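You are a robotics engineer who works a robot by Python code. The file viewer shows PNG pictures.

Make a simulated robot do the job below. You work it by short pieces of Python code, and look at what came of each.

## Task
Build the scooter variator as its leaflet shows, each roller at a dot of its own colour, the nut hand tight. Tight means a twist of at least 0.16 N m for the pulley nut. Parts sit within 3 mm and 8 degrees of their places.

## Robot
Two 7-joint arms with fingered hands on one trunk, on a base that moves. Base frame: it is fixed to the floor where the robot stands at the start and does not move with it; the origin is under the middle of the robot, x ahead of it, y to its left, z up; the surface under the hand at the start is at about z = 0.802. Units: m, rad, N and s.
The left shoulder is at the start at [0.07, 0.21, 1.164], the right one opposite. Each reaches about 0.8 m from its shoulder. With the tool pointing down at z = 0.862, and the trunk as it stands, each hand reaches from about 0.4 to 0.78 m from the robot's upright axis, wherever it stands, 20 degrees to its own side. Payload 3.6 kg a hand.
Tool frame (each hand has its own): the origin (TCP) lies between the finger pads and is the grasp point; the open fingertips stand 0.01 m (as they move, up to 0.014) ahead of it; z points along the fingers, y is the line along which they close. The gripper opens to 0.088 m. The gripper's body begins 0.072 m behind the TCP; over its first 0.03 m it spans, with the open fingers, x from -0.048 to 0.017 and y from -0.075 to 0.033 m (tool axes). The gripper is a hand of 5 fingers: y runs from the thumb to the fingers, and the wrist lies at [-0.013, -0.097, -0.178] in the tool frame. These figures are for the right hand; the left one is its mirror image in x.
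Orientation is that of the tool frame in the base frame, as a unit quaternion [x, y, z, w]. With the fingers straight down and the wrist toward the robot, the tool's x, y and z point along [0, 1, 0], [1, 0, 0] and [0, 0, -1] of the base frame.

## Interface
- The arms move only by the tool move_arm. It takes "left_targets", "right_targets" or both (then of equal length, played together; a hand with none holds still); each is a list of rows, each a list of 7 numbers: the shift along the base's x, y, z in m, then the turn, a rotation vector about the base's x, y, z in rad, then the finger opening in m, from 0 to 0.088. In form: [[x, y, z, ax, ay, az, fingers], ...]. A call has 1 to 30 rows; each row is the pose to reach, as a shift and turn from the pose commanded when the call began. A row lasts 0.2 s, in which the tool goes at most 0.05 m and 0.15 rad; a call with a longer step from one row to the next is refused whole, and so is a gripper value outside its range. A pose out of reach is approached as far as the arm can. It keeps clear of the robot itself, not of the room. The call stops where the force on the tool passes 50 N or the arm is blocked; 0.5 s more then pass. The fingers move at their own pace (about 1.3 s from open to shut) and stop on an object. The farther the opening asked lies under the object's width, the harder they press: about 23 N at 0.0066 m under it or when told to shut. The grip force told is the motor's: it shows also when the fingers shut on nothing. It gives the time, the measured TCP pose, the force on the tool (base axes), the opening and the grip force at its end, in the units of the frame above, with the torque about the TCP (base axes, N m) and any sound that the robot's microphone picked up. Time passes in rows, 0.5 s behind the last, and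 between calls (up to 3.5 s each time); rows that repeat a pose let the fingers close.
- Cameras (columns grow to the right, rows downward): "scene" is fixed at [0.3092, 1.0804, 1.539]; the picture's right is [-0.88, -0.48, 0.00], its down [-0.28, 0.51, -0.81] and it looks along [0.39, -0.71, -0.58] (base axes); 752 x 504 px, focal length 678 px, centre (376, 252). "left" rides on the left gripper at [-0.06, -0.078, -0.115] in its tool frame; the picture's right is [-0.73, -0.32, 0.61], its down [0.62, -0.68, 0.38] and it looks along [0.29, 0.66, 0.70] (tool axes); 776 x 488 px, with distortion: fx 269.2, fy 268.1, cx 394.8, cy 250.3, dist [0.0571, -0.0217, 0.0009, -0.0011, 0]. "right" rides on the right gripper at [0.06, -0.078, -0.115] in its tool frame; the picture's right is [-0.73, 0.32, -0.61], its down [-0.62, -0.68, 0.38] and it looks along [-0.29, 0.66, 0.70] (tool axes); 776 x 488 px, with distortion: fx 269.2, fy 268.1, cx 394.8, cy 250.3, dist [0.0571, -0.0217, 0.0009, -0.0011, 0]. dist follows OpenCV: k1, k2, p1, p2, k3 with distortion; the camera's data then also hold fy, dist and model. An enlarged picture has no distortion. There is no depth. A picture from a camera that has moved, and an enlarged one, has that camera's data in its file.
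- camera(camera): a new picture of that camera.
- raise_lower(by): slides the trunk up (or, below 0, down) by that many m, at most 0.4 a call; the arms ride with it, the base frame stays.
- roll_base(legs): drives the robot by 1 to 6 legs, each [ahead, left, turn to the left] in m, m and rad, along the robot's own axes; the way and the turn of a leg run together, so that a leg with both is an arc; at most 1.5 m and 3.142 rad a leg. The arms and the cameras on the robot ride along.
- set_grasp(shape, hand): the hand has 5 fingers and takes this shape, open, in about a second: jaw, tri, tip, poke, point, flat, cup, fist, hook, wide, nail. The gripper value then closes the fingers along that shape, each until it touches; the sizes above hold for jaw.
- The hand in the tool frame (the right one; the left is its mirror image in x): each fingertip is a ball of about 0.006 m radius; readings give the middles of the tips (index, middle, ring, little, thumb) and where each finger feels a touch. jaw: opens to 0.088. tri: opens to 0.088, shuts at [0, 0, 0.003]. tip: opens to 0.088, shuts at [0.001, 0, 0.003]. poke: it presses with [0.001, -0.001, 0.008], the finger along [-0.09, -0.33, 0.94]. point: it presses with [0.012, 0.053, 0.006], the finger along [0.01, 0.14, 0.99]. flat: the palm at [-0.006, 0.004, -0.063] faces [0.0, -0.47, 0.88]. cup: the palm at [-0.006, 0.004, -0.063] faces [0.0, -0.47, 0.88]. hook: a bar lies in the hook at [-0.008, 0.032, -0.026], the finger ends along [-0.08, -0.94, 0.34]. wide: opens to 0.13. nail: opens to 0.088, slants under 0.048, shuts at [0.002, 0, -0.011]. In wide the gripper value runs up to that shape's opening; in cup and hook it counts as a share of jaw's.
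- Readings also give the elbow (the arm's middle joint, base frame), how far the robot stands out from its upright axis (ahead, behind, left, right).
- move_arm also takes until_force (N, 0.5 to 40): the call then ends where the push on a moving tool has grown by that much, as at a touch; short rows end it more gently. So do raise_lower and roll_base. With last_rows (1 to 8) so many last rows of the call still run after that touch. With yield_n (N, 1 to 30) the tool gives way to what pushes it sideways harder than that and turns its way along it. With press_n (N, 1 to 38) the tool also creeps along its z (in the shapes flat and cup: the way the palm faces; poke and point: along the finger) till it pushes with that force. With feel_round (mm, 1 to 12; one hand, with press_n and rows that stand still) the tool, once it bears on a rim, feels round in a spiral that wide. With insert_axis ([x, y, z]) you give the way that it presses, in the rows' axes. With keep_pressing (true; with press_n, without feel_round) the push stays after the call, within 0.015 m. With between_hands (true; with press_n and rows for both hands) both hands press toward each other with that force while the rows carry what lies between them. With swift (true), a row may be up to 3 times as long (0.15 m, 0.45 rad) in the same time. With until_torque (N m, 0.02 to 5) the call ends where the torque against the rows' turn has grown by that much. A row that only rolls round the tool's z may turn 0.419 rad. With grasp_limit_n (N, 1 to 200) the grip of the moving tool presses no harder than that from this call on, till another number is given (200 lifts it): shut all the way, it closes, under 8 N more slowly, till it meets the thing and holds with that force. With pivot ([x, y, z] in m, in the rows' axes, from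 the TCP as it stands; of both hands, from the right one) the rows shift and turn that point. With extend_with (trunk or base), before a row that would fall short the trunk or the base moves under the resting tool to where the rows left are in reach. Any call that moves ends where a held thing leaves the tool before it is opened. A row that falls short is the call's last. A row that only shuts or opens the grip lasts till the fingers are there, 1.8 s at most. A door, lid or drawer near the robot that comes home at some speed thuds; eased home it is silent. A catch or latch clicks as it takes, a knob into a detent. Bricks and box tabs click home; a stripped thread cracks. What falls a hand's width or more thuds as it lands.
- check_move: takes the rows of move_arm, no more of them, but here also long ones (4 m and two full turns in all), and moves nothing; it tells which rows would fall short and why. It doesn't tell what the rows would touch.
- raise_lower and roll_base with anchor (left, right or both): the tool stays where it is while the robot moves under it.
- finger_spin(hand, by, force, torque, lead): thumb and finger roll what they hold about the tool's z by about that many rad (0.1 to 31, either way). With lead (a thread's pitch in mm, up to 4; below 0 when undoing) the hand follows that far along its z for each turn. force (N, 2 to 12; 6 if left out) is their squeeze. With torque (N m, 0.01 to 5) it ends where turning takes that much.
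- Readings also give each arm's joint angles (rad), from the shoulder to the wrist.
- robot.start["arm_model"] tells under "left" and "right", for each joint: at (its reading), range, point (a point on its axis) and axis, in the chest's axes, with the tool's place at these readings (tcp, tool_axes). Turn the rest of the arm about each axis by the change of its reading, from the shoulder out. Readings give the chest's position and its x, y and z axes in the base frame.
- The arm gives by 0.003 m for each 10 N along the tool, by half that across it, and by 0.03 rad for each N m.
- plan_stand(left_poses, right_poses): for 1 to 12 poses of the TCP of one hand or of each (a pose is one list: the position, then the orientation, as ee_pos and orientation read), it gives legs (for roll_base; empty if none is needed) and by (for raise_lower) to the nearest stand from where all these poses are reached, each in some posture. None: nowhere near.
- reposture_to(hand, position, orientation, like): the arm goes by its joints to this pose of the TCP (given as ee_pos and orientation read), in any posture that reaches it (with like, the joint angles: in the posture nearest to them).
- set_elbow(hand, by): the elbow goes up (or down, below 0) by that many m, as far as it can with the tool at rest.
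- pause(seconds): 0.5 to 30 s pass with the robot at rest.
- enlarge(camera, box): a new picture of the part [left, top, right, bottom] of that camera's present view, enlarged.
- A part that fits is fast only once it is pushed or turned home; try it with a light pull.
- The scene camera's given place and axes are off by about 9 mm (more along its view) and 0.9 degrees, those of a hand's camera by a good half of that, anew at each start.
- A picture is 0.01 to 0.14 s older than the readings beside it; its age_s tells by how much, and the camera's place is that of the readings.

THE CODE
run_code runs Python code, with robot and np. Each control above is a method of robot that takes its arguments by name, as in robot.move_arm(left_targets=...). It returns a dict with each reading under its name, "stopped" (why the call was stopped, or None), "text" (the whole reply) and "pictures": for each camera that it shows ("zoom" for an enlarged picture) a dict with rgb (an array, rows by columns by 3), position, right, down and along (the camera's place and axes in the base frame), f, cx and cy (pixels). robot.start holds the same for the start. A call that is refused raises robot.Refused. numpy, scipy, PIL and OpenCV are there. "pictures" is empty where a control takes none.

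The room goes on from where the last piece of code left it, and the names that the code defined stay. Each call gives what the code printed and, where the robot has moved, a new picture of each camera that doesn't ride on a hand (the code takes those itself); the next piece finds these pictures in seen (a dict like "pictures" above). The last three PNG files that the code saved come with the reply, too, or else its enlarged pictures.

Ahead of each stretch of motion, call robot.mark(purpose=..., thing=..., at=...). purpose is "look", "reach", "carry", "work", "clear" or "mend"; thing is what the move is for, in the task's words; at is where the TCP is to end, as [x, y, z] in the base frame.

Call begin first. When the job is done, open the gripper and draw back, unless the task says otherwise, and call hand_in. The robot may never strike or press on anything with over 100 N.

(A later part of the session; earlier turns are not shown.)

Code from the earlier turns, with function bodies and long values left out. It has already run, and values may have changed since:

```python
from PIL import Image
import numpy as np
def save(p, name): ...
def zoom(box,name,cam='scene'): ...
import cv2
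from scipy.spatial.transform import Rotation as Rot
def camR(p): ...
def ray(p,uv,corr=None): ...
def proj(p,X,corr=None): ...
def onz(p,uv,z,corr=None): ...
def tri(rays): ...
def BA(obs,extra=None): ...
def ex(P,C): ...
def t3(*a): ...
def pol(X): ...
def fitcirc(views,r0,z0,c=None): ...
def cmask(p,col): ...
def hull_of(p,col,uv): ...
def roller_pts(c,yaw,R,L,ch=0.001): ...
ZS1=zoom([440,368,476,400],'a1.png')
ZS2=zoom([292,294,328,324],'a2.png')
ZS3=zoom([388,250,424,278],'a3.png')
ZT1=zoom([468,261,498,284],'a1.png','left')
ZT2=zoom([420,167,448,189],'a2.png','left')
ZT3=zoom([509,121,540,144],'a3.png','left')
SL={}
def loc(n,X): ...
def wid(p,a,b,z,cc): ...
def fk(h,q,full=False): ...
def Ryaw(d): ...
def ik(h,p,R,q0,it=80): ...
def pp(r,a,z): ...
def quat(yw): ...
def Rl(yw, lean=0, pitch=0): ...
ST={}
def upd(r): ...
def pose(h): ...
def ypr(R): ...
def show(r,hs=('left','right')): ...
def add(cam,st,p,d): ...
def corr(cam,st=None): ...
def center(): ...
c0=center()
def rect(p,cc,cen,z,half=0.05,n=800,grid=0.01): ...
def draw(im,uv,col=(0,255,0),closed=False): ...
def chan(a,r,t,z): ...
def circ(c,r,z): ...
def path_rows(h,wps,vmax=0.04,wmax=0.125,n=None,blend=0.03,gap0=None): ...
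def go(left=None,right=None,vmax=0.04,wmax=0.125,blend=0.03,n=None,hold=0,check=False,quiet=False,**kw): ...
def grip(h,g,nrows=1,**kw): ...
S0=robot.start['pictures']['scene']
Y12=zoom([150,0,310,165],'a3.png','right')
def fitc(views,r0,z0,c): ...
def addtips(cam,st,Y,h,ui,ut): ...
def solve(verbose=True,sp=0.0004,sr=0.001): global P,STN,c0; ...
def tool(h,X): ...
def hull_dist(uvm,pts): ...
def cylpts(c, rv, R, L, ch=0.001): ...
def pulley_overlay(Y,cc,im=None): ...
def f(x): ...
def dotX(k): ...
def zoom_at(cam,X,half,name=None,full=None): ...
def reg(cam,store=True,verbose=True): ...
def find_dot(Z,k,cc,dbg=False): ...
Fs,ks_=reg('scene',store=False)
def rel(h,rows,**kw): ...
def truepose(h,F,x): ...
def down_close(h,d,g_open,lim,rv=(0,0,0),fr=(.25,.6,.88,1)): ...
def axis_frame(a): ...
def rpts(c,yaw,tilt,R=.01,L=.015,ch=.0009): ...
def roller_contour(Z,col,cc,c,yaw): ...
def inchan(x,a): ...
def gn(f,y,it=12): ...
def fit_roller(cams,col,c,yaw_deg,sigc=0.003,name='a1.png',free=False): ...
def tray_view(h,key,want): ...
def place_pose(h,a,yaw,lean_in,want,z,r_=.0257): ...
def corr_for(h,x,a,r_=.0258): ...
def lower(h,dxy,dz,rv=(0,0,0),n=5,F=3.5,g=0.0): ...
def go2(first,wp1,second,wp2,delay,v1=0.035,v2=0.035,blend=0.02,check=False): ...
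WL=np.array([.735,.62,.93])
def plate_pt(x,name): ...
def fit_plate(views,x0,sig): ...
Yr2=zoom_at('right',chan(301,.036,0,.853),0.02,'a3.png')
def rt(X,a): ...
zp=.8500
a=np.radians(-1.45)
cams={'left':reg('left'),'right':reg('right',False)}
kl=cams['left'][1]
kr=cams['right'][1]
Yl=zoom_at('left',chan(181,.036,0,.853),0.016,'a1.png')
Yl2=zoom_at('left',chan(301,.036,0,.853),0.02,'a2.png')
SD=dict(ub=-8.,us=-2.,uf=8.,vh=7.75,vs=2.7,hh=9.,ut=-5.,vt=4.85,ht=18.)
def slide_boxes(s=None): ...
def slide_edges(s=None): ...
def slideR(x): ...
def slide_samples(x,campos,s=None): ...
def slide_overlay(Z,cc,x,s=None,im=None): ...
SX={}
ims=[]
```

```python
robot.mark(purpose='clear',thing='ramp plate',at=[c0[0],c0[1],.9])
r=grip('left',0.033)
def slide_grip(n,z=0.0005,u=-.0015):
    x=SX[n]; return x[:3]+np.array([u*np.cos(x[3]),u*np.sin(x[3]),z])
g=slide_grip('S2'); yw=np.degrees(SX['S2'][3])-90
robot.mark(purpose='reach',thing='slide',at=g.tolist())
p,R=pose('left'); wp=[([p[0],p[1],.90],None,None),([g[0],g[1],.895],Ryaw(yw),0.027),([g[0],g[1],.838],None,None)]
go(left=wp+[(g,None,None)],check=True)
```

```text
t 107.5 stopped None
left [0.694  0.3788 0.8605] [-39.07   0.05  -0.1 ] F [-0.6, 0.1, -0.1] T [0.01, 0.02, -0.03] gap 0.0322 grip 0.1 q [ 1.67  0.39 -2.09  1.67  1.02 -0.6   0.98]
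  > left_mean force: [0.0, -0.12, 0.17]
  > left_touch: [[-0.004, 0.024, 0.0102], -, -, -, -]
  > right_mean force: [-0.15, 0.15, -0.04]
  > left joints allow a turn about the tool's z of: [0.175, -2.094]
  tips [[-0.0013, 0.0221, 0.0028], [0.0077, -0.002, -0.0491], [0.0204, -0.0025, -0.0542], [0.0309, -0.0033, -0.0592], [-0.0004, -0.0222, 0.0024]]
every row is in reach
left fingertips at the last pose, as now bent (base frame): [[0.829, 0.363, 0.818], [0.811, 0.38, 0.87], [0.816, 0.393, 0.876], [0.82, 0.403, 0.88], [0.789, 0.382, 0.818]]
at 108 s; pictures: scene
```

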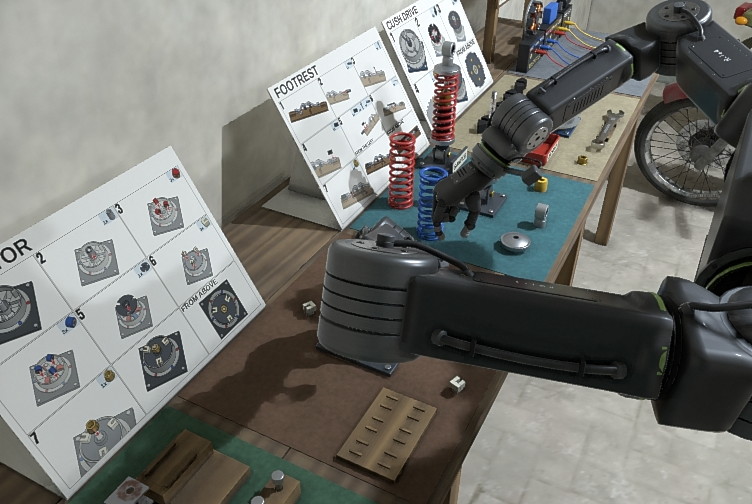

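```python
r=go(left=wp,vmax=0.03,blend=0.02); print(ST['left_fingertips'])
from scipy.ndimage import map_coordinates
def fit_slide(cams,x0,sig=(.002,.002,.002,.06,.05,.05),name='a1.png',free=None,rng=(2.0,1.2,.7,.45),V=None):
    x0=np.array(x0,float); sig=np.array(sig,float); keys=free or []
    if V is None:
        V=[]
        for cam,(F,cc) in cams.items():
            Z=zoom_at(cam,x0[:3]-[0,0,.008],0.022,full=F)
            if Z is not None: V.append((Z,cc,cam))
    Ls=[np.log(cv2.GaussianBlur(Z['rgb'].astype(np.float32),(0,0),1.2)+8) for Z,_,_ in V]
    y=np.zeros(6+len(keys))
    def unpack(y):
        s=dict(SD); 
        for k,v in zip(keys,y[6:]): s[k]+=v*.5
        return x0+y[:6]*sig,s
    for rg in rng:
        for rep in range(2):
            x,s=unpack(y); Rm=slideR(x); M=[]
            for (Z,cc,cam),Lg in zip(V,Ls):
                S=slide_samples(x,Z['position'],s); X=np.array([q[2] for q in S])@Rm.T+x[:3]; E=np.array([q[3] for q in S])@Rm.T
                u=proj(Z,X,cc); tn=proj(Z,X+E*1e-4,cc)-u; tn/=np.linalg.norm(tn,axis=1)[:,None]; nn=np.c_[-tn[:,1],tn[:,0]]
                mpp=np.dot(x[:3]-Z['position'],Z['along'])/Z['f']*1000; o=np.arange(-rg/mpp,rg/mpp+.01,.5)
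                def samp(off):
                    acc=0
                    for tt in(-2,0,2):
                        q=u[:,None]+nn[:,None]*(o+off)[None,:,None]+tn[:,None]*tt
                        acc=acc+np.stack([map_coordinates(Lg[...,c],[q[...,1],q[...,0]],order=1,mode='nearest') for c in range(3)],-1)
                    return acc/3
                G=np.linalg.norm(samp(1)-samp(-1),axis=2)*np.exp(-.5*(o*mpp/rg/.8)**2)[None]
                j=G.argmax(1); gm=G.max(1); ok=(gm>0.05)&(j>0)&(j<len(o)-1)
                w=np.minimum(1,gm/.15)*np.array([1 if q[4] else .5 for q in S])
                M.append((Z,cc,[(q[0],q[1]) for q,k in zip(S,ok) if k],(u+nn*o[j][:,None])[ok],nn[ok],w[ok],mpp))
            def f(y):
                x,s=unpack(y); Rm=slideR(x); E=slide_edges(s) if keys else E0; res=[y]
                A=np.array([e[0] for e in E]);B=np.array([e[1] for e in E])
                for Z,cc,ids,uv,nn,w,mpp in M:
                    if not ids: continue
                    ei=np.array([i for i,_ in ids]);t=np.array([t for _,t in ids])[:,None]
                    d=((proj(Z,(A[ei]+(B[ei]-A[ei])*t)@Rm.T+x[:3],cc)-uv)*nn).sum(1)*mpp/(rg*.35)
                    res.append(w*d/np.sqrt(1+d*d))
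                return np.concatenate(res)
            E0=slide_edges(s); y=gn(f,y,5)
    x,s=unpack(y)
    if name: Image.fromarray(np.hstack([slide_overlay(Z,cc,x,s)[:480,150:620] for Z,cc,_ in V])).save(name)
    print('slide',x[:3],np.round(np.degrees(x[3:]),1),{k:round(s[k],2) for k in keys}); return x
cams={'left':reg('left'),'right':reg('right',False),'scene':(robot.camera(camera='scene')['pictures']['scene'],ks_)}
x=fit_slide({'left':(cams['left'][0],corr('l'))},SX['S2'],sig=(.0015,.0015,.001,.03,.003,.003)); print('in tool',tool('left',x[:3])*1000)
x_=fit_slide(cams,SX['S2'],sig=(.0015,.0015,.001,.03,.003,.003),name='a2.png')
Yr=zoom_at('right',np.r_[c0,.85],0.055,'a3.png')
```

```text
t 110.2 stopped None
left [0.8119 0.3723 0.8368] [-26.24   0.04   0.16] F [0.4, -0.7, 0.1] T [0.01, 0.0, 0.01] gap 0.0252 grip 0.0 q [ 1.52  0.13 -2.05  1.    1.37 -0.56  0.67]
  > left joints allow a turn about the tool's z of: [0.0, -1.222]
[[0.0004, 0.0204, 0.0046], [0.008, -0.0036, -0.0385], [0.0211, -0.0063, -0.0466], [0.0301, -0.0066, -0.0509], [0.0, -0.0198, 0.0027]]
left l75 [] [0. 0. 0. 0. 0. 0.] res mm None
right r76 ['dR1', 'dB2', 'dR2'] [-0.8  0.1 -0.8  0.  -0.7  0.5] res mm 0.07
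slide [0.8111 0.3755 0.8224] [63.9  0.1 -0.1] {}
in tool [ 2.5394 -2.1059 14.4264]
slide [0.8118 0.3749 0.8203] [63.7  0.1 -0.2] {}
at 110 s; pictures: scene, a1.png, a2.png, a3.png
```

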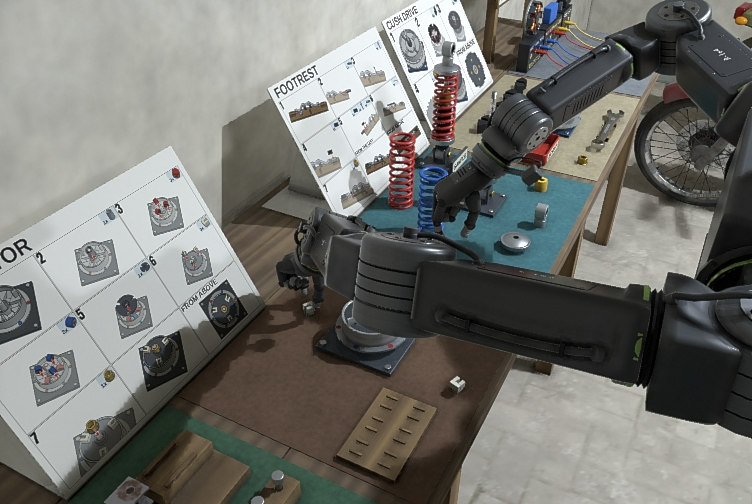

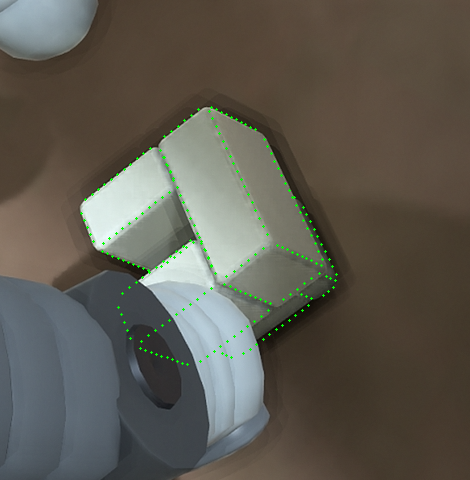

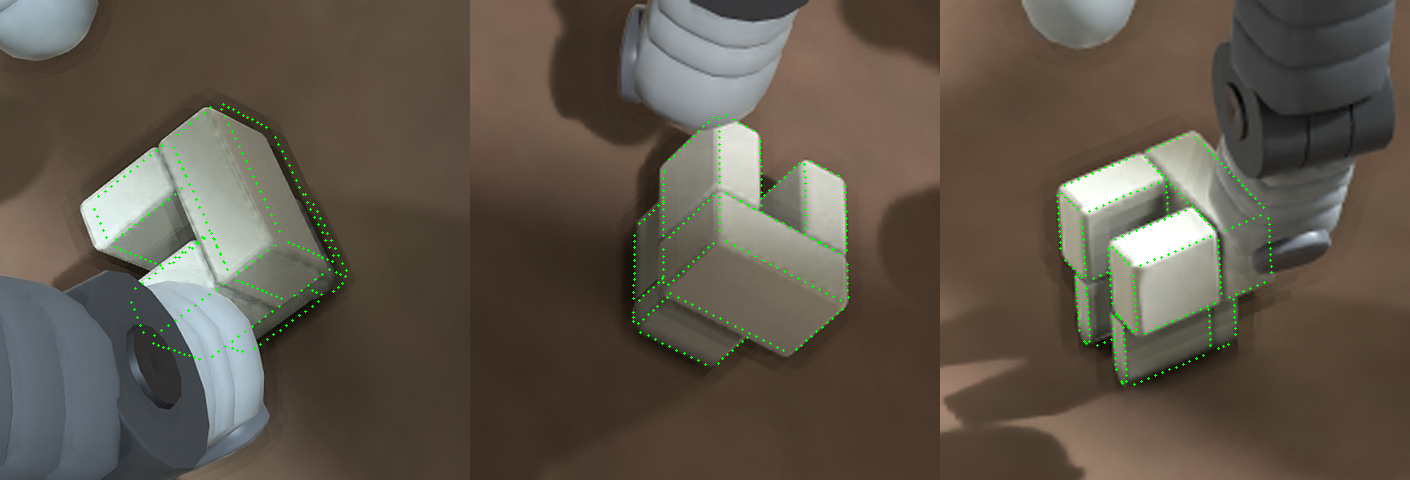

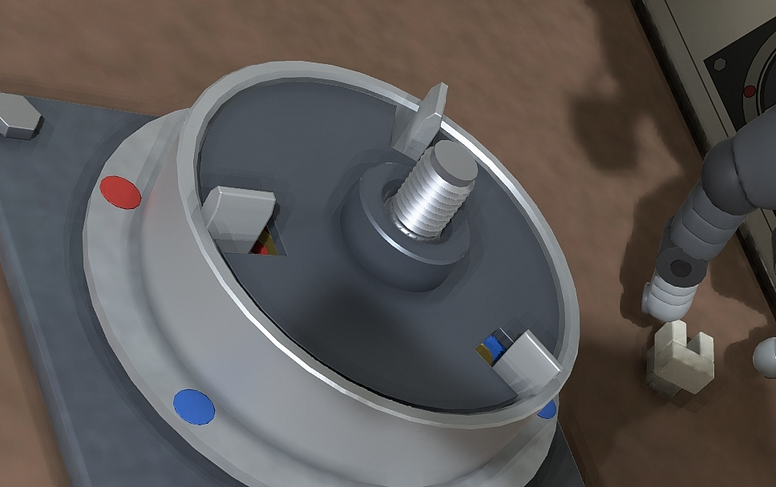

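```python
p,R=pose('left'); d=R@np.array([.0013,-.001,.0158]); print(d)
r=down_close('left',d,0.027,5)
assert 0.006<ST['left_finger_gap']<0.017
RS=.0342
def slide_place(h,a,yaw,want,ztop):
    R=Ryaw(yaw); return chan(a,RS,0,ztop)-R@np.array(want),R
wantS=[.0015,-.0004,.0003]
tgt,Rt=slide_place('left',61,-29,wantS,.883)
robot.mark(purpose='carry',thing='slide',at=[tgt[0],tgt[1],.86])
p,R=pose('left')
r=go(left=[([p[0],p[1],.895],None,None),([tgt[0],tgt[1],.895],Rt,None),(tgt,None,None)],vmax=0.028,blend=0.02)
cams={'left':reg('left'),'right':reg('right',False),'scene':(robot.camera(camera='scene')['pictures']['scene'],ks_)}
p,R=pose('left'); x=fit_slide({k:cams[k] for k in('left','right')},np.r_[p+R@wantS,np.radians(61),0,0]); print(rt(x[:3],61),'in tool',tool('left',x[:3])*1000)
Ys=zoom_at('scene',x[:3],0.04,'a2.png')
```

```text
[-0.0003  0.0017 -0.0158]
t 112.7 stopped None
left [0.8095 0.3747 0.8224] [-26.24   0.04   0.16] F [-0.2, -0.4, 0.0] T [-0.01, -0.01, 0.03] gap 0.0098 grip 4.9 q [ 1.49  0.13 -2.05  0.99  1.35 -0.55  0.68]
  > left_mean force: [0.01, -0.23, 0.07]
  > left_touch: [[-0.0003, 0.0073, 0.0044], -, -, -, [0.0005, -0.008, 0.0026]]
  > right_mean force: [0.07, -0.08, 0.03]
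  > left joints allow a turn about the tool's z of: [0.0, -1.222]
  tips [[-0.0001, 0.0118, 0.0038], [0.0072, -0.0034, -0.044], [0.0214, -0.0062, -0.0497], [0.0298, -0.0068, -0.0542], [-0.0008, -0.0133, 0.0022]]
t 115.1 stopped None
left [0.7092 0.4053 0.883 ] [-28.92  -0.02  -0.41] F [0.3, 0.1, 0.0] T [0.0, 0.0, 0.0] gap 0.0096 grip 5.2 q [ 1.73  0.43 -2.1   1.7   0.99 -0.68  1.15]
  > left_touch: [[-0.0008, 0.0078, 0.0038], -, -, -, [-0.0011, -0.0078, 0.002]]
  > left joints allow a turn about the tool's z of: [0.349, -1.92]
left l77 ['dR1', 'dB2'] [-0.1 -1.  -0.6  0.3  0.1 -0.1] res mm 0.05
right r78 ['dR1', 'dB2', 'dR2'] [-0.9  0.  -0.7 -0.  -0.7  0.5] res mm 0.07
slide [0.7086 0.4046 0.8817] [60.4 -3.1 -0.7] {}
[ 33.    0.1 881.7] in tool [-0.8466 -0.1655  1.2987]
at 115 s; pictures: scene, a1.png, a2.png
```

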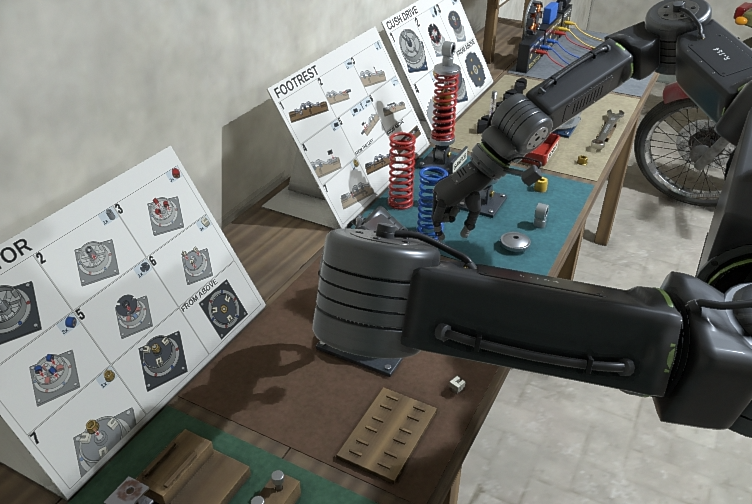

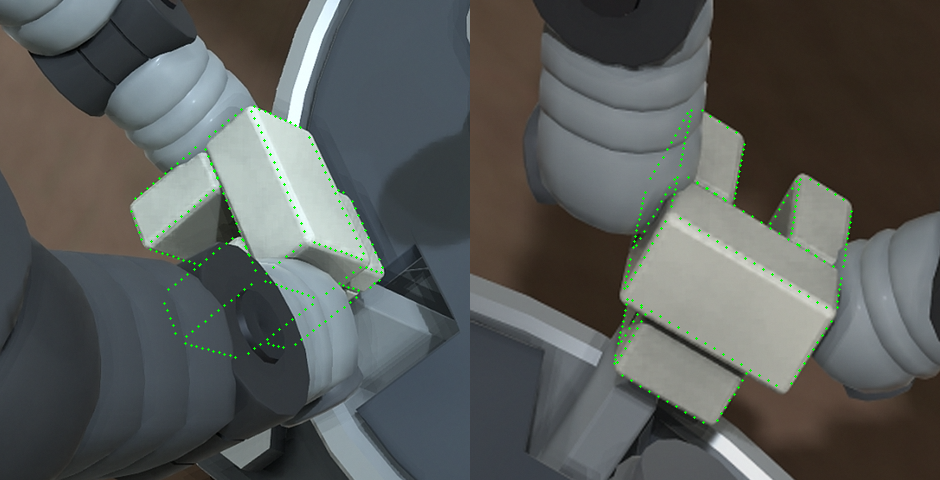

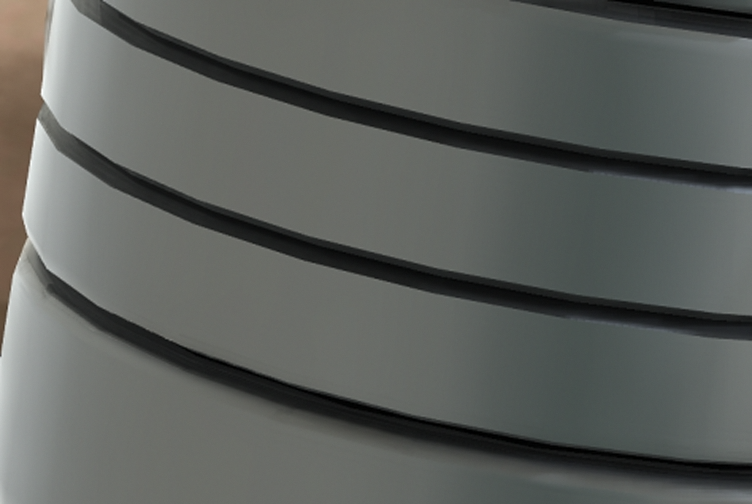

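```python
x2=fit_slide({k:cams[k] for k in('left','right')},x,free=['ub','us','vh','vs','hh','ut','vt','ht'],rng=(.9,.6,.4)); print(rt(x2[:3],61))
cr2=corr('r','r2')
x3=fit_slide(None,SX['S1'],sig=(.002,.002,.001,.03,.003,.003),V=[(Y12,cr2,'r'),(ZS1,corr('s'),'s'),(ZT1,corr('l','l0'),'l')],free=['ub','us','vh','vs','hh','ut','vt','ht'],rng=(1.2,.8,.5),name='a2.png')
```

```text
slide [0.7085 0.4047 0.8817] [60.5 -2.4 -1.5] {'ub': np.float64(-8.13), 'us': np.float64(-1.9), 'vh': np.float64(7.85), 'vs': np.float64(2.58), 'hh': np.float64(9.48), 'ut': np.float64(-5.25), 'vt': np.float64(4.86), 'ht': np.float64(17.93)}
[ 33.    0.2 881.7]
slide [0.5306 0.4145 0.8202] [-107.1   -0.2    0. ] {'ub': np.float64(-8.46), 'us': np.float64(-2.13), 'vh': np.float64(7.93), 'vs': np.float64(2.59), 'hh': np.float64(9.24), 'ut': np.float64(-5.31), 'vt': np.float64(4.9), 'ht': np.float64(17.75)}
at 115 s; pictures: a1.png, a2.png
```

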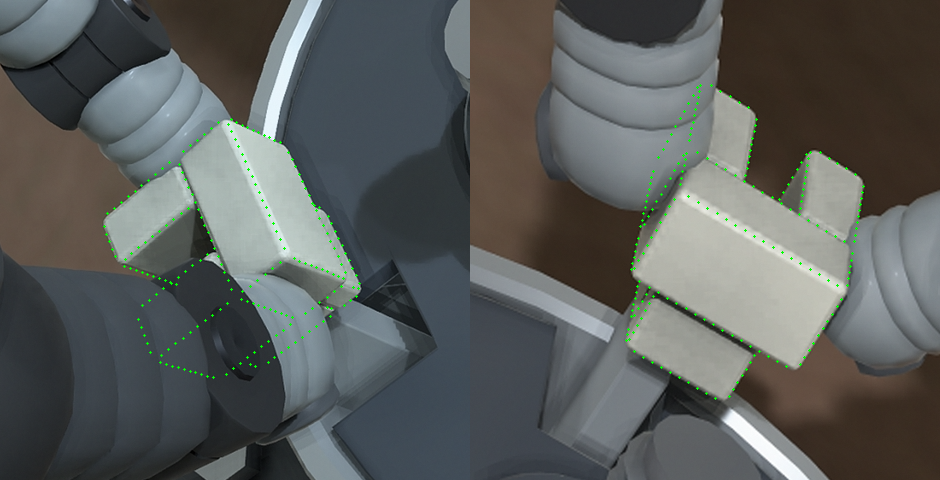

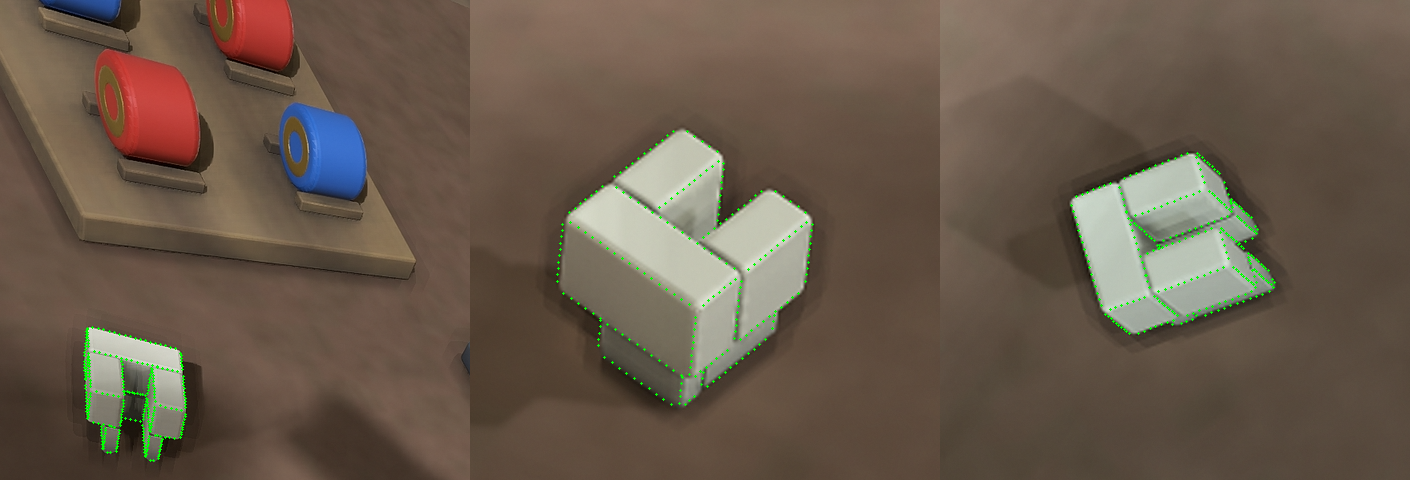

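```python
SD.update(ub=-8.3,us=-2.0,vh=7.9,vs=2.55,hh=9.4,ut=-5.3,vt=4.9,ht=17.9); RS=.0344
def slide_corr(h,x,a,t=0.0):
    Rd=Rot.from_euler('z',a,degrees=True)*Rot.from_matrix(slideR(x)).inv(); p,R=pose(h)
    c2=p+Rd.apply(x[:3]-p); return chan(a,RS,t,0)[:2]-c2[:2],Rd.as_rotvec()
xm=(x+x2)/2; d,rv=slide_corr('left',xm,61); print(d,np.degrees(rv))
def slide_down(h,d,rv,dz,F=2.5):
    rows=[[d[0]*.6,d[1]*.6,0,*(rv*.6),0],[*d,-.001,*rv,0]]+[[*d,-z,*rv,0] for z in np.linspace(.003,dz,7)]
    return rel(h,rows,until_force=F)
r=slide_down('left',d,rv,xm[2]-.8597)
cams={'left':reg('left'),'right':reg('right',False)}
p,R=pose('left'); x=fit_slide(cams,np.r_[chan(61,RS,0,p[2]-.001),np.radians(61),0,0]); print(rt(x[:3],61),'in tool',tool('left',x[:3])*1000)
```

```text
[0.0008 0.0011] [2.7224 1.1225 0.554 ]
t 117.5 stopped None
left [0.709  0.4058 0.8599] [-28.48  -1.03   2.19] F [0.4, -0.3, -0.2] T [-0.04, 0.0, -0.02] gap 0.0096 grip 5.0 q [ 1.69  0.39 -2.12  1.65  0.99 -0.7   1.14]
  > left_touch: [[-0.0013, 0.0086, 0.0046], -, -, -, [-0.0013, -0.0083, 0.0029]]
  > left joints allow a turn about the tool's z of: [0.349, -1.745]
left l79 ['dR1', 'dB2'] [-0.1 -0.2 -0.3  0.1  0.1  0.2] res mm 0.05
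right r80 ['dR1', 'dB2', 'dR2'] [-0.8  0.  -0.7 -0.  -0.6  0.5] res mm 0.07
slide [0.7086 0.4053 0.8603] [62.   1.5 -0.8] {}
[ 33.6   0.4 860.3] in tool [-0.6556 -0.0977 -0.4201]
at 117 s; pictures: scene, a1.png
```

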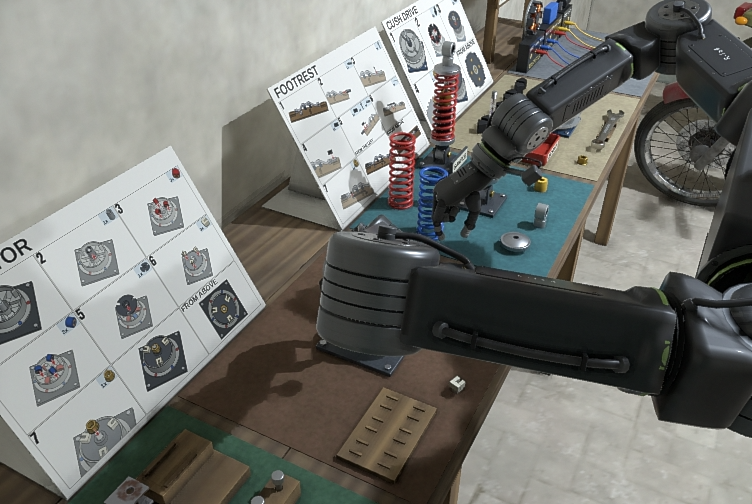

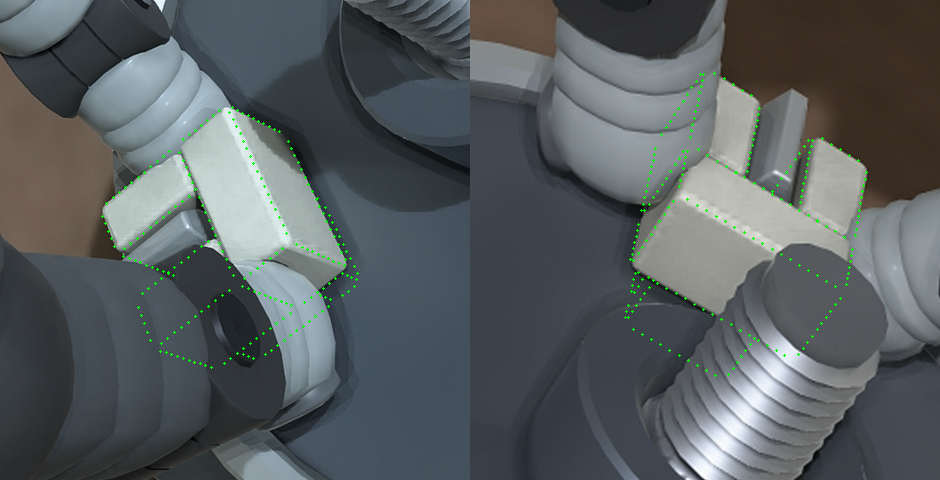

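```python
robot.mark(purpose='clear',thing='slide',at=[tgt[0],tgt[1],.895])
r=grip('left',0.021)
SX['S1']=x3.copy(); SX['S1'][4:]=0
g=slide_grip('S1'); yw=np.degrees(SX['S1'][3])+90
robot.mark(purpose='reach',thing='slide',at=g.tolist())
p,R=pose('left'); wp=[([p[0],p[1],.90],None,None),([g[0],g[1],.89],Ryaw(yw),0.027),([g[0],g[1],.838],None,None)]
r=go(left=wp,vmax=0.033,blend=0.02)
Fl=robot.camera(camera='left')['pictures']['left']
x=fit_slide({'left':(Fl,corr('l'))},SX['S1'],sig=(.0015,.0015,.0006,.03,.003,.003)); print('in tool',tool('left',x[:3])*1000, 'known in tool',tool('left',SX['S1'][:3])*1000)
cams={'right':reg('right',False)}
xs=fit_slide(cams,np.r_[chan(61,RS,0,.8597),np.radians(61),0,0],sig=(.001,.001,.001,.03,.03,.03),name='a2.png'); print(rt(xs[:3],61))
Yr=zoom_at('right',np.r_[c0,.85],0.055,'a3.png')
```

```text
t 118.8 stopped None
left [0.7091 0.4058 0.8598] [-28.48  -1.03   2.19] F [-1.1, 0.4, 0.4] T [0.0, 0.0, 0.0] gap 0.0239 grip 0.0 q [ 1.69  0.39 -2.12  1.65  0.99 -0.7   1.14]
  > left_mean force: [0.0, 0.12, 0.47]
  > left_touch: [[-0.0038, 0.0193, 0.0104], -, -, -, -]
  > right_mean force: [-0.05, 0.2, 0.12]
  > left joints allow a turn about the tool's z of: [0.349, -1.745]
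  tips [[-0.0014, 0.0184, 0.0031], [0.007, -0.0017, -0.0483], [0.0216, -0.0048, -0.0534], [0.0315, -0.0055, -0.058], [-0.0007, -0.0174, 0.0027]]
t 121.9 stopped None
left [0.5332 0.4167 0.8384] [-17.09  -0.25  -0.04] F [1.2, 0.2, 0.5] T [0.01, -0.04, -0.01] gap 0.0264 grip 0.0 q [ 1.6   0.48 -2.16  2.31  0.5  -1.26  1.87]
  > left joints allow a turn about the tool's z of: [1.047, -1.222]
slide [0.5308 0.4146 0.8188] [-106.8   -0.1   -0.2] {}
in tool [-2.7128 -1.5963 19.6423] known in tool [-2.7905 -1.7735 18.2574]
right r81 ['dR1', 'dB2', 'dR2'] [-0.9  0.  -0.7 -0.  -0.6  0.5] res mm 0.06
slide [0.7087 0.4057 0.8602] [60.7 -0.6 -0.5] {}
[ 34.    0.6 860.2]
at 122 s; pictures: scene, a1.png, a2.png, a3.png
```

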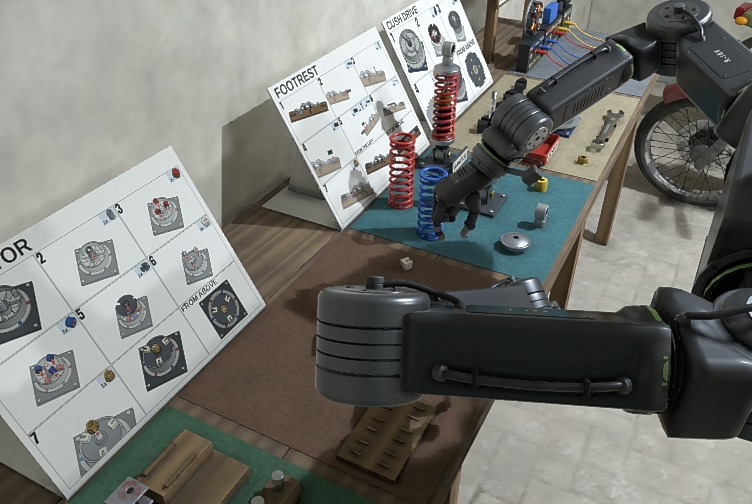

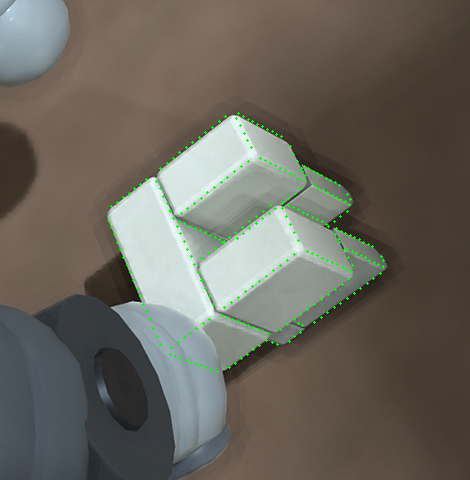

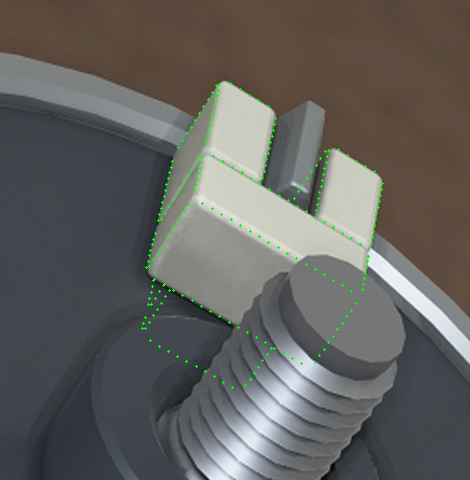

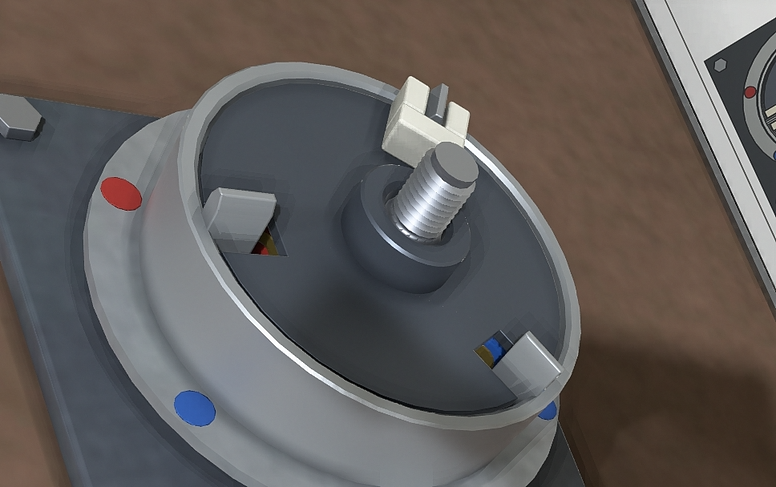

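```python
p,R=pose('left'); d=R@np.array([-.0005,-.0013,.0189]); print(d)
r=down_close('left',d,0.027,5)
assert 0.006<ST['left_finger_gap']<0.017
wantS=[-.0022,-.0003,.0003]
tgt,Rt=slide_place('left',181,-89,wantS,.883)
robot.mark(purpose='carry',thing='slide',at=[tgt[0],tgt[1],.86])
p,R=pose('left')
r=go(left=[([p[0],p[1],.893],None,None),([tgt[0],tgt[1],.895],Rt,None),(tgt,None,None)],vmax=0.028,blend=0.02)
cams={'left':reg('left'),'right':reg('right',False)}
p,R=pose('left'); x=fit_slide(cams,np.r_[p+R@wantS,np.radians(181),0,0]); print(rt(x[:3],181),'in tool',tool('left',x[:3])*1000)
```

```text
[-0.0015 -0.0001 -0.0189]
t 124.3 stopped None
left [0.5306 0.4151 0.8194] [-17.09  -0.25  -0.04] F [-0.1, -0.3, -0.5] T [-0.02, 0.03, 0.03] gap 0.012 grip 4.7 q [ 1.55  0.46 -2.19  2.27  0.44 -1.25  1.9 ]
  > left_mean force: [-0.01, -0.01, 0.04]
  > left_touch: [[0.0006, 0.0086, 0.0025], -, -, -, [-0.0001, -0.0074, 0.003]]
  > right_mean force: [-0.18, -0.02, -0.08]
  > left joints allow a turn about the tool's z of: [1.047, -1.222]
  tips [[-0.0006, 0.0124, 0.003], [0.0074, -0.003, -0.0439], [0.021, -0.0065, -0.0498], [0.0302, -0.0069, -0.054], [-0.0004, -0.0122, 0.0017]]
t 127.9 stopped None
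left [0.6613 0.3761 0.8842] [-88.97   0.12  -0.11] F [0.6, 0.5, -0.2] T [-0.03, -0.01, 0.02] gap 0.0117 grip 4.9 q [ 1.6   0.45 -1.92  1.52  2.07 -0.69 -0.76]
  > left_touch: [[0.0004, 0.0094, 0.0037], -, -, -, [-0.0011, -0.007, 0.0032]]
  > left joints allow a turn about the tool's z of: [0.873, -0.349]
left l82 ['dB1', 'dR1', 'dB2'] [ 1.4 -2.  -0.9  0.4  0.4 -0.3] res mm 0.04
right r83 ['dR1', 'dB2', 'dR2'] [-0.9  0.  -0.7 -0.  -0.7  0.5] res mm 0.07
slide [0.6588 0.3749 0.8846] [181.    2.7   1.3] {}
[ 33.9   0.2 884.6] in tool [-2.4969  1.1393 -0.4176]
at 128 s; pictures: scene, a1.png
```

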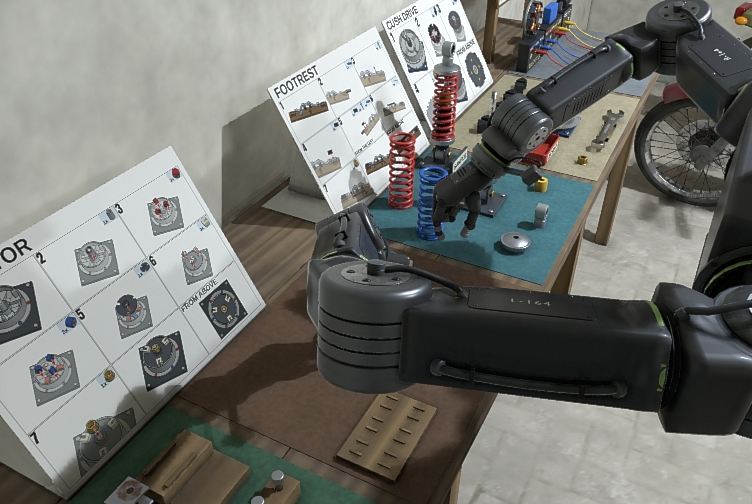

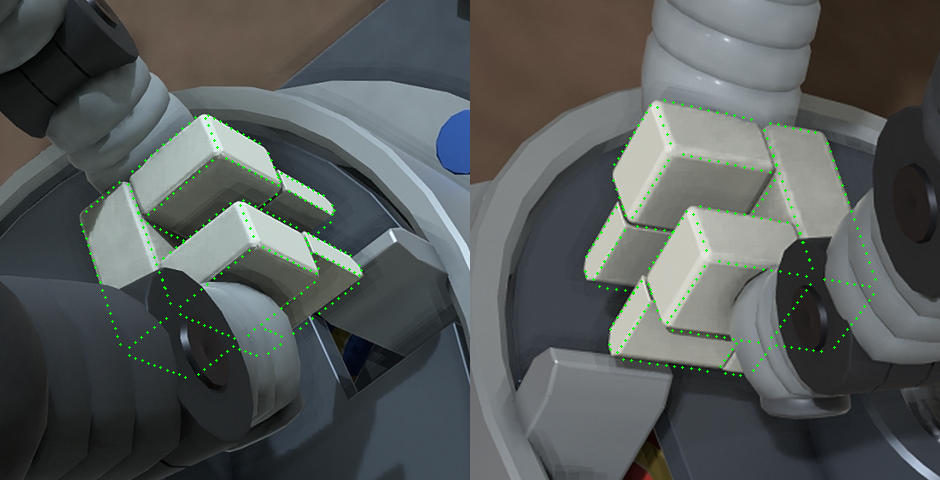

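```python
def notch_view(items,name):
    ims=[]
    for cam,a_ in items:
        F,cc=cams[cam]; Y_=zoom_at(cam,chan(a_,.036,0,.853),0.018,full=F); im=Y_['rgb'].copy()
        draw(im,proj(Y_,np.array([chan(a_,r_,t_,.8503) for r_,t_ in((.042,.0056),(.0279,.0056),(.0279,-.0056),(.042,-.0056))]),cc))
        draw(im,proj(Y_,np.array([chan(a_,r_,t_,.8612) for r_,t_ in((.0445,.0007),(.0333,.0007),(.0333,-.0007),(.0445,-.0007))]),cc),(255,255,0),True)
        ims.append(im[:480,150:620])
    Image.fromarray(np.hstack(ims)).save(name)
notch_view([('left',181),('right',181),('right',301)],'a1.png')
```

```text
at 128 s; pictures: a1.png
```

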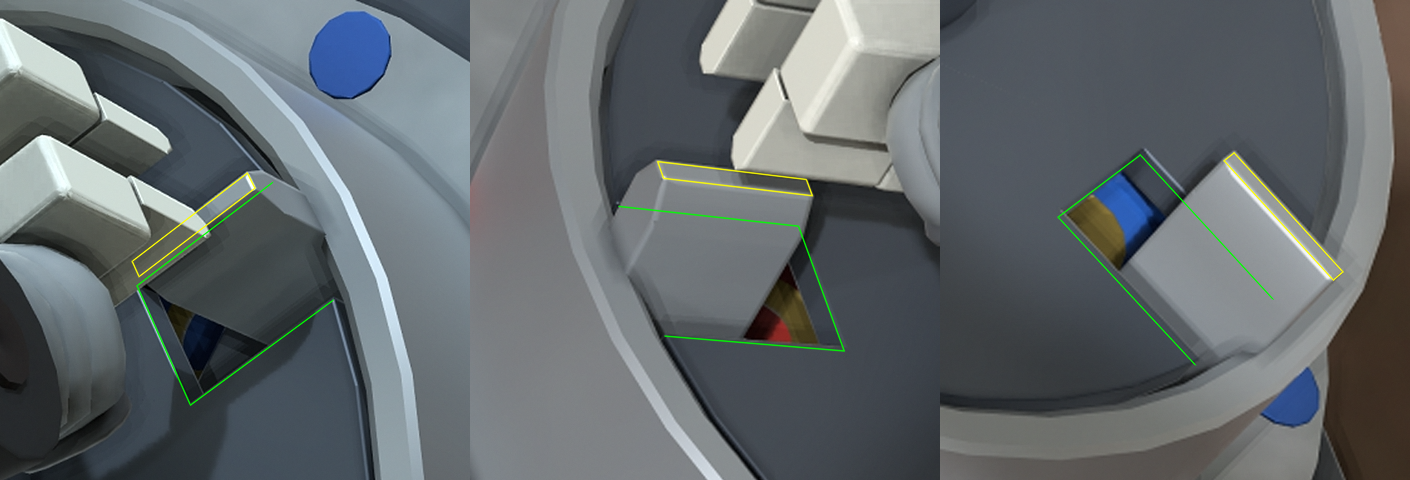

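```python
d,rv=slide_corr('left',x,181); print(d,np.degrees(rv))
r=slide_down('left',d,rv,x[2]-.8600)
cams={'left':reg('left'),'right':reg('right',False)}
p,R=pose('left'); x=fit_slide(cams,np.r_[chan(181,RS,0,p[2]+.0004),np.radians(181),0,0]); print(rt(x[:3],181),'in tool',tool('left',x[:3])*1000)
```

```text
[-0.0005  0.0001] [-2.7452 -1.2926 -0.0062]
t 130.1 stopped None
left [0.6588 0.3756 0.8606] [-89.12   1.51  -2.74] F [0.7, -0.3, 1.3] T [0.04, -0.02, -0.02] gap 0.0112 grip 5.2 q [ 1.56  0.46 -1.94  1.53  2.08 -0.61 -0.83]
  > left_touch: [[0.0003, 0.009, 0.0036], -, -, -, [0.0008, -0.0076, 0.0037]]
  > left joints allow a turn about the tool's z of: [1.047, -0.175]
left l84 ['dB1', 'dR1', 'dB2'] [ 1.4 -1.6 -0.4  0.4  0.5  0.1] res mm 0.04
right r85 ['dR1', 'dB2', 'dR2'] [ 0.6  1.  -1.1 -0.4  0.1  0.6] res mm 0.12
slide [0.6577 0.3745 0.8613] [180.9  -0.2  -1.3] {}
[ 35.    0.5 861.3] in tool [-1.1129  1.0647 -0.6435]
at 130 s; pictures: scene, a1.png
```

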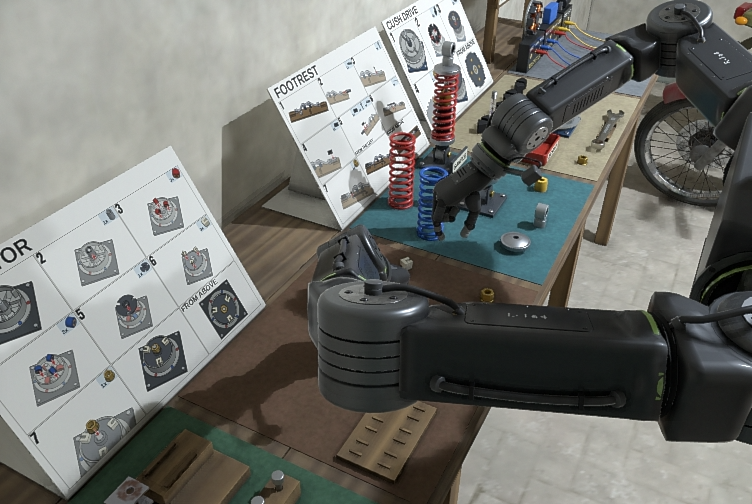

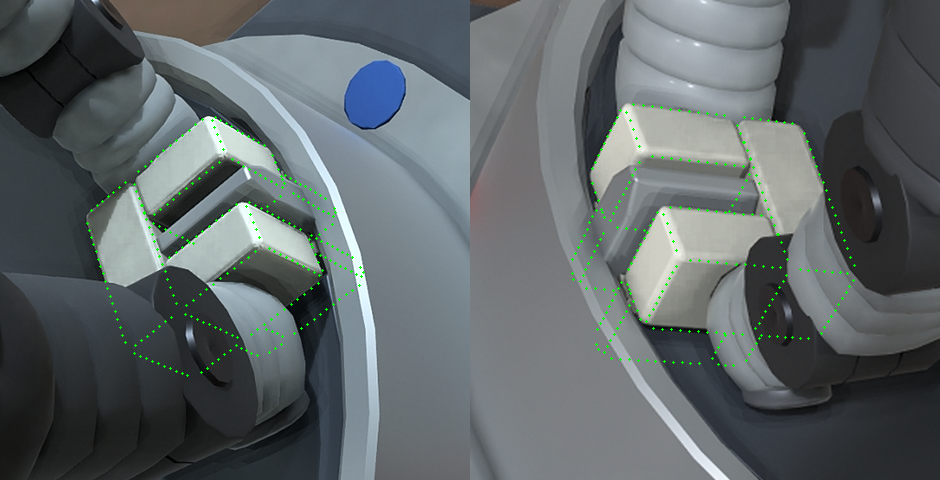

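```python
print('blue spring base',onz(S0,(430,231),.803,corr('s')),'rim',onz(S0,(428,241),.803,corr('s')))
g=slide_grip('S3'); yw=np.degrees(SX['S3'][3])+90; print(g,yw)
wpR=[([g[0],g[1],.875],Ryaw(yw),0.027),([g[0],g[1],.838],None,None)]
go(right=wpR+[(g,None,None)],check=True)
Z=zoom_at('scene',SX['S3'][:3]-[0,0,.008],0.02); Image.fromarray(slide_overlay(Z,ks_,SX['S3'])).save('a1.png')
```

```text
blue spring base [0.7411 0.0534 0.803 ] rim [0.7298 0.0868 0.803 ]
[0.7274 0.1877 0.8213] -28.43562578830955
every row is in reach
right fingertips at the last pose, as now bent (base frame): [[0.743, 0.18, 0.818], [0.721, 0.184, 0.862], [0.712, 0.173, 0.868], [0.707, 0.165, 0.874], [0.711, 0.197, 0.82]]
at 130 s; pictures: scene, a1.png
```

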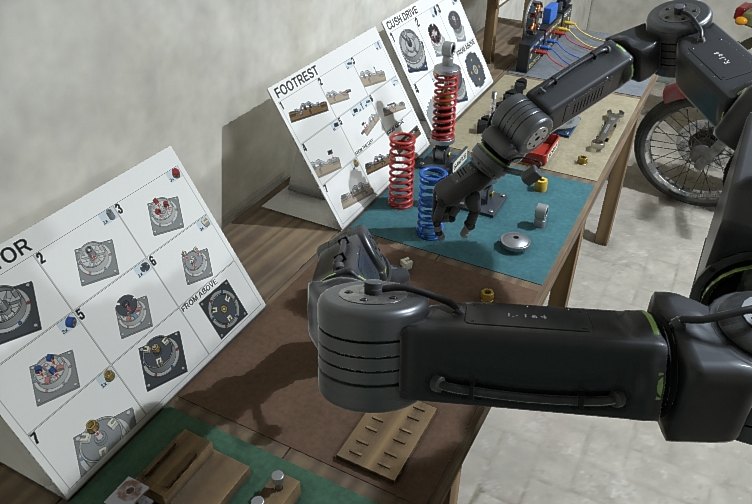

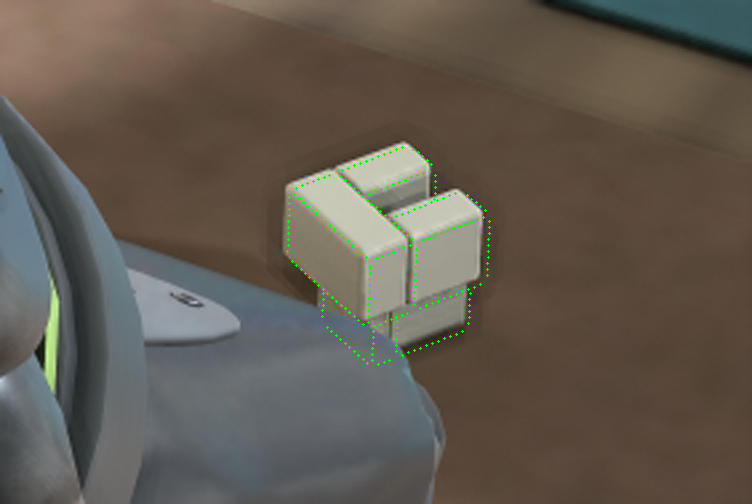

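```python
robot.mark(purpose='clear',thing='slide',at=WL.tolist())
r=grip('left',0.0195)
robot.mark(purpose='reach',thing='slide',at=g.tolist())
p,R=pose('left')
r=go2('left',[([p[0],p[1],.905],None,None),(WL,Ryaw(-60),0.03)],'right',wpR,3,v1=.033,v2=.025)
Fr=robot.camera(camera='right')['pictures']['right']
x=fit_slide({'right':(Fr,corr('r'))},SX['S3'],sig=(.0015,.0015,.0006,.03,.003,.003)); print('in tool',tool('right',x[:3])*1000, 'known in tool',tool('right',SX['S3'][:3])*1000)
cams={'left':reg('left',False),'scene':reg('scene',False),'right':reg('right',False)}; ks_=cams['scene'][1]
xs=fit_slide(cams,np.r_[chan(181,RS,0,.8597),np.radians(181),0,0],sig=(.001,.001,.001,.03,.03,.03),name='a2.png'); print(rt(xs[:3],181))
Ys=zoom([332,286,412,346],'a3.png')
```

```text
t 131.4 stopped None
left [0.6593 0.3756 0.8601] [-89.     1.51  -2.73] F [0.5, -0.7, 1.3] T [0.02, -0.01, -0.04] gap 0.0182 grip 0.1 q [ 1.56  0.46 -1.94  1.53  2.08 -0.61 -0.83]
  > left_mean force: [0.34, 0.33, 0.71]
  > left_touch: [-, -, -, -, [-0.003, -0.0196, 0.0104]]
  > right_mean force: [-0.04, 0.11, -0.08]
  > left joints allow a turn about the tool's z of: [1.047, -0.175]
  tips [[-0.0002, 0.0161, 0.0042], [0.0062, -0.001, -0.0484], [0.0215, -0.0044, -0.0529], [0.0303, -0.0044, -0.0581], [0.0, -0.0157, 0.0026]]
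t 135.7 stopped None
left [0.7346 0.6202 0.9277] [-60.34   0.14  -0.08] F [0.0, -1.0, -0.4] T [0.0, -0.02, -0.03] gap 0.028 grip 0.1 q [ 1.69  0.91 -1.92  1.42  2.14 -0.82 -0.8 ]
right [0.7261 0.1892 0.8379] [-28.15  -0.1   -0.06] F [0.2, 0.2, 0.0] T [0.02, 0.0, -0.02] gap 0.026 grip 0.0 q [ 1.56  0.65 -2.    1.69  0.8  -1.22  1.83]
  > left joints allow a turn about the tool's z of: [0.698, -0.349]
  > right joints allow a turn about the tool's z of: [1.222, -1.047]
slide [0.7277 0.1841 0.8203] [-120.2   -0.     0. ] {}
in tool [-3.7484  3.836  17.6209] known in tool [-2.2011  1.9013 17.1109]
left l86 ['dR0', 'dB1', 'dR1'] [-0.1 -1.1 -0.5  0.8  0.1 -0.1] res mm 0.06
scene s ['dR0', 'dB1', 'dR1', 'dB2'] [ 0.  -0.1 -0.7  0.1 -0.   0.3] res mm 0.15
right r88 [] [0. 0. 0. 0. 0. 0.] res mm None
slide [0.6583 0.375  0.8605] [180.4  -0.2  -0. ] {}
[ 34.5   0.1 860.5]
at 136 s; pictures: scene, a1.png, a2.png, a3.png
```

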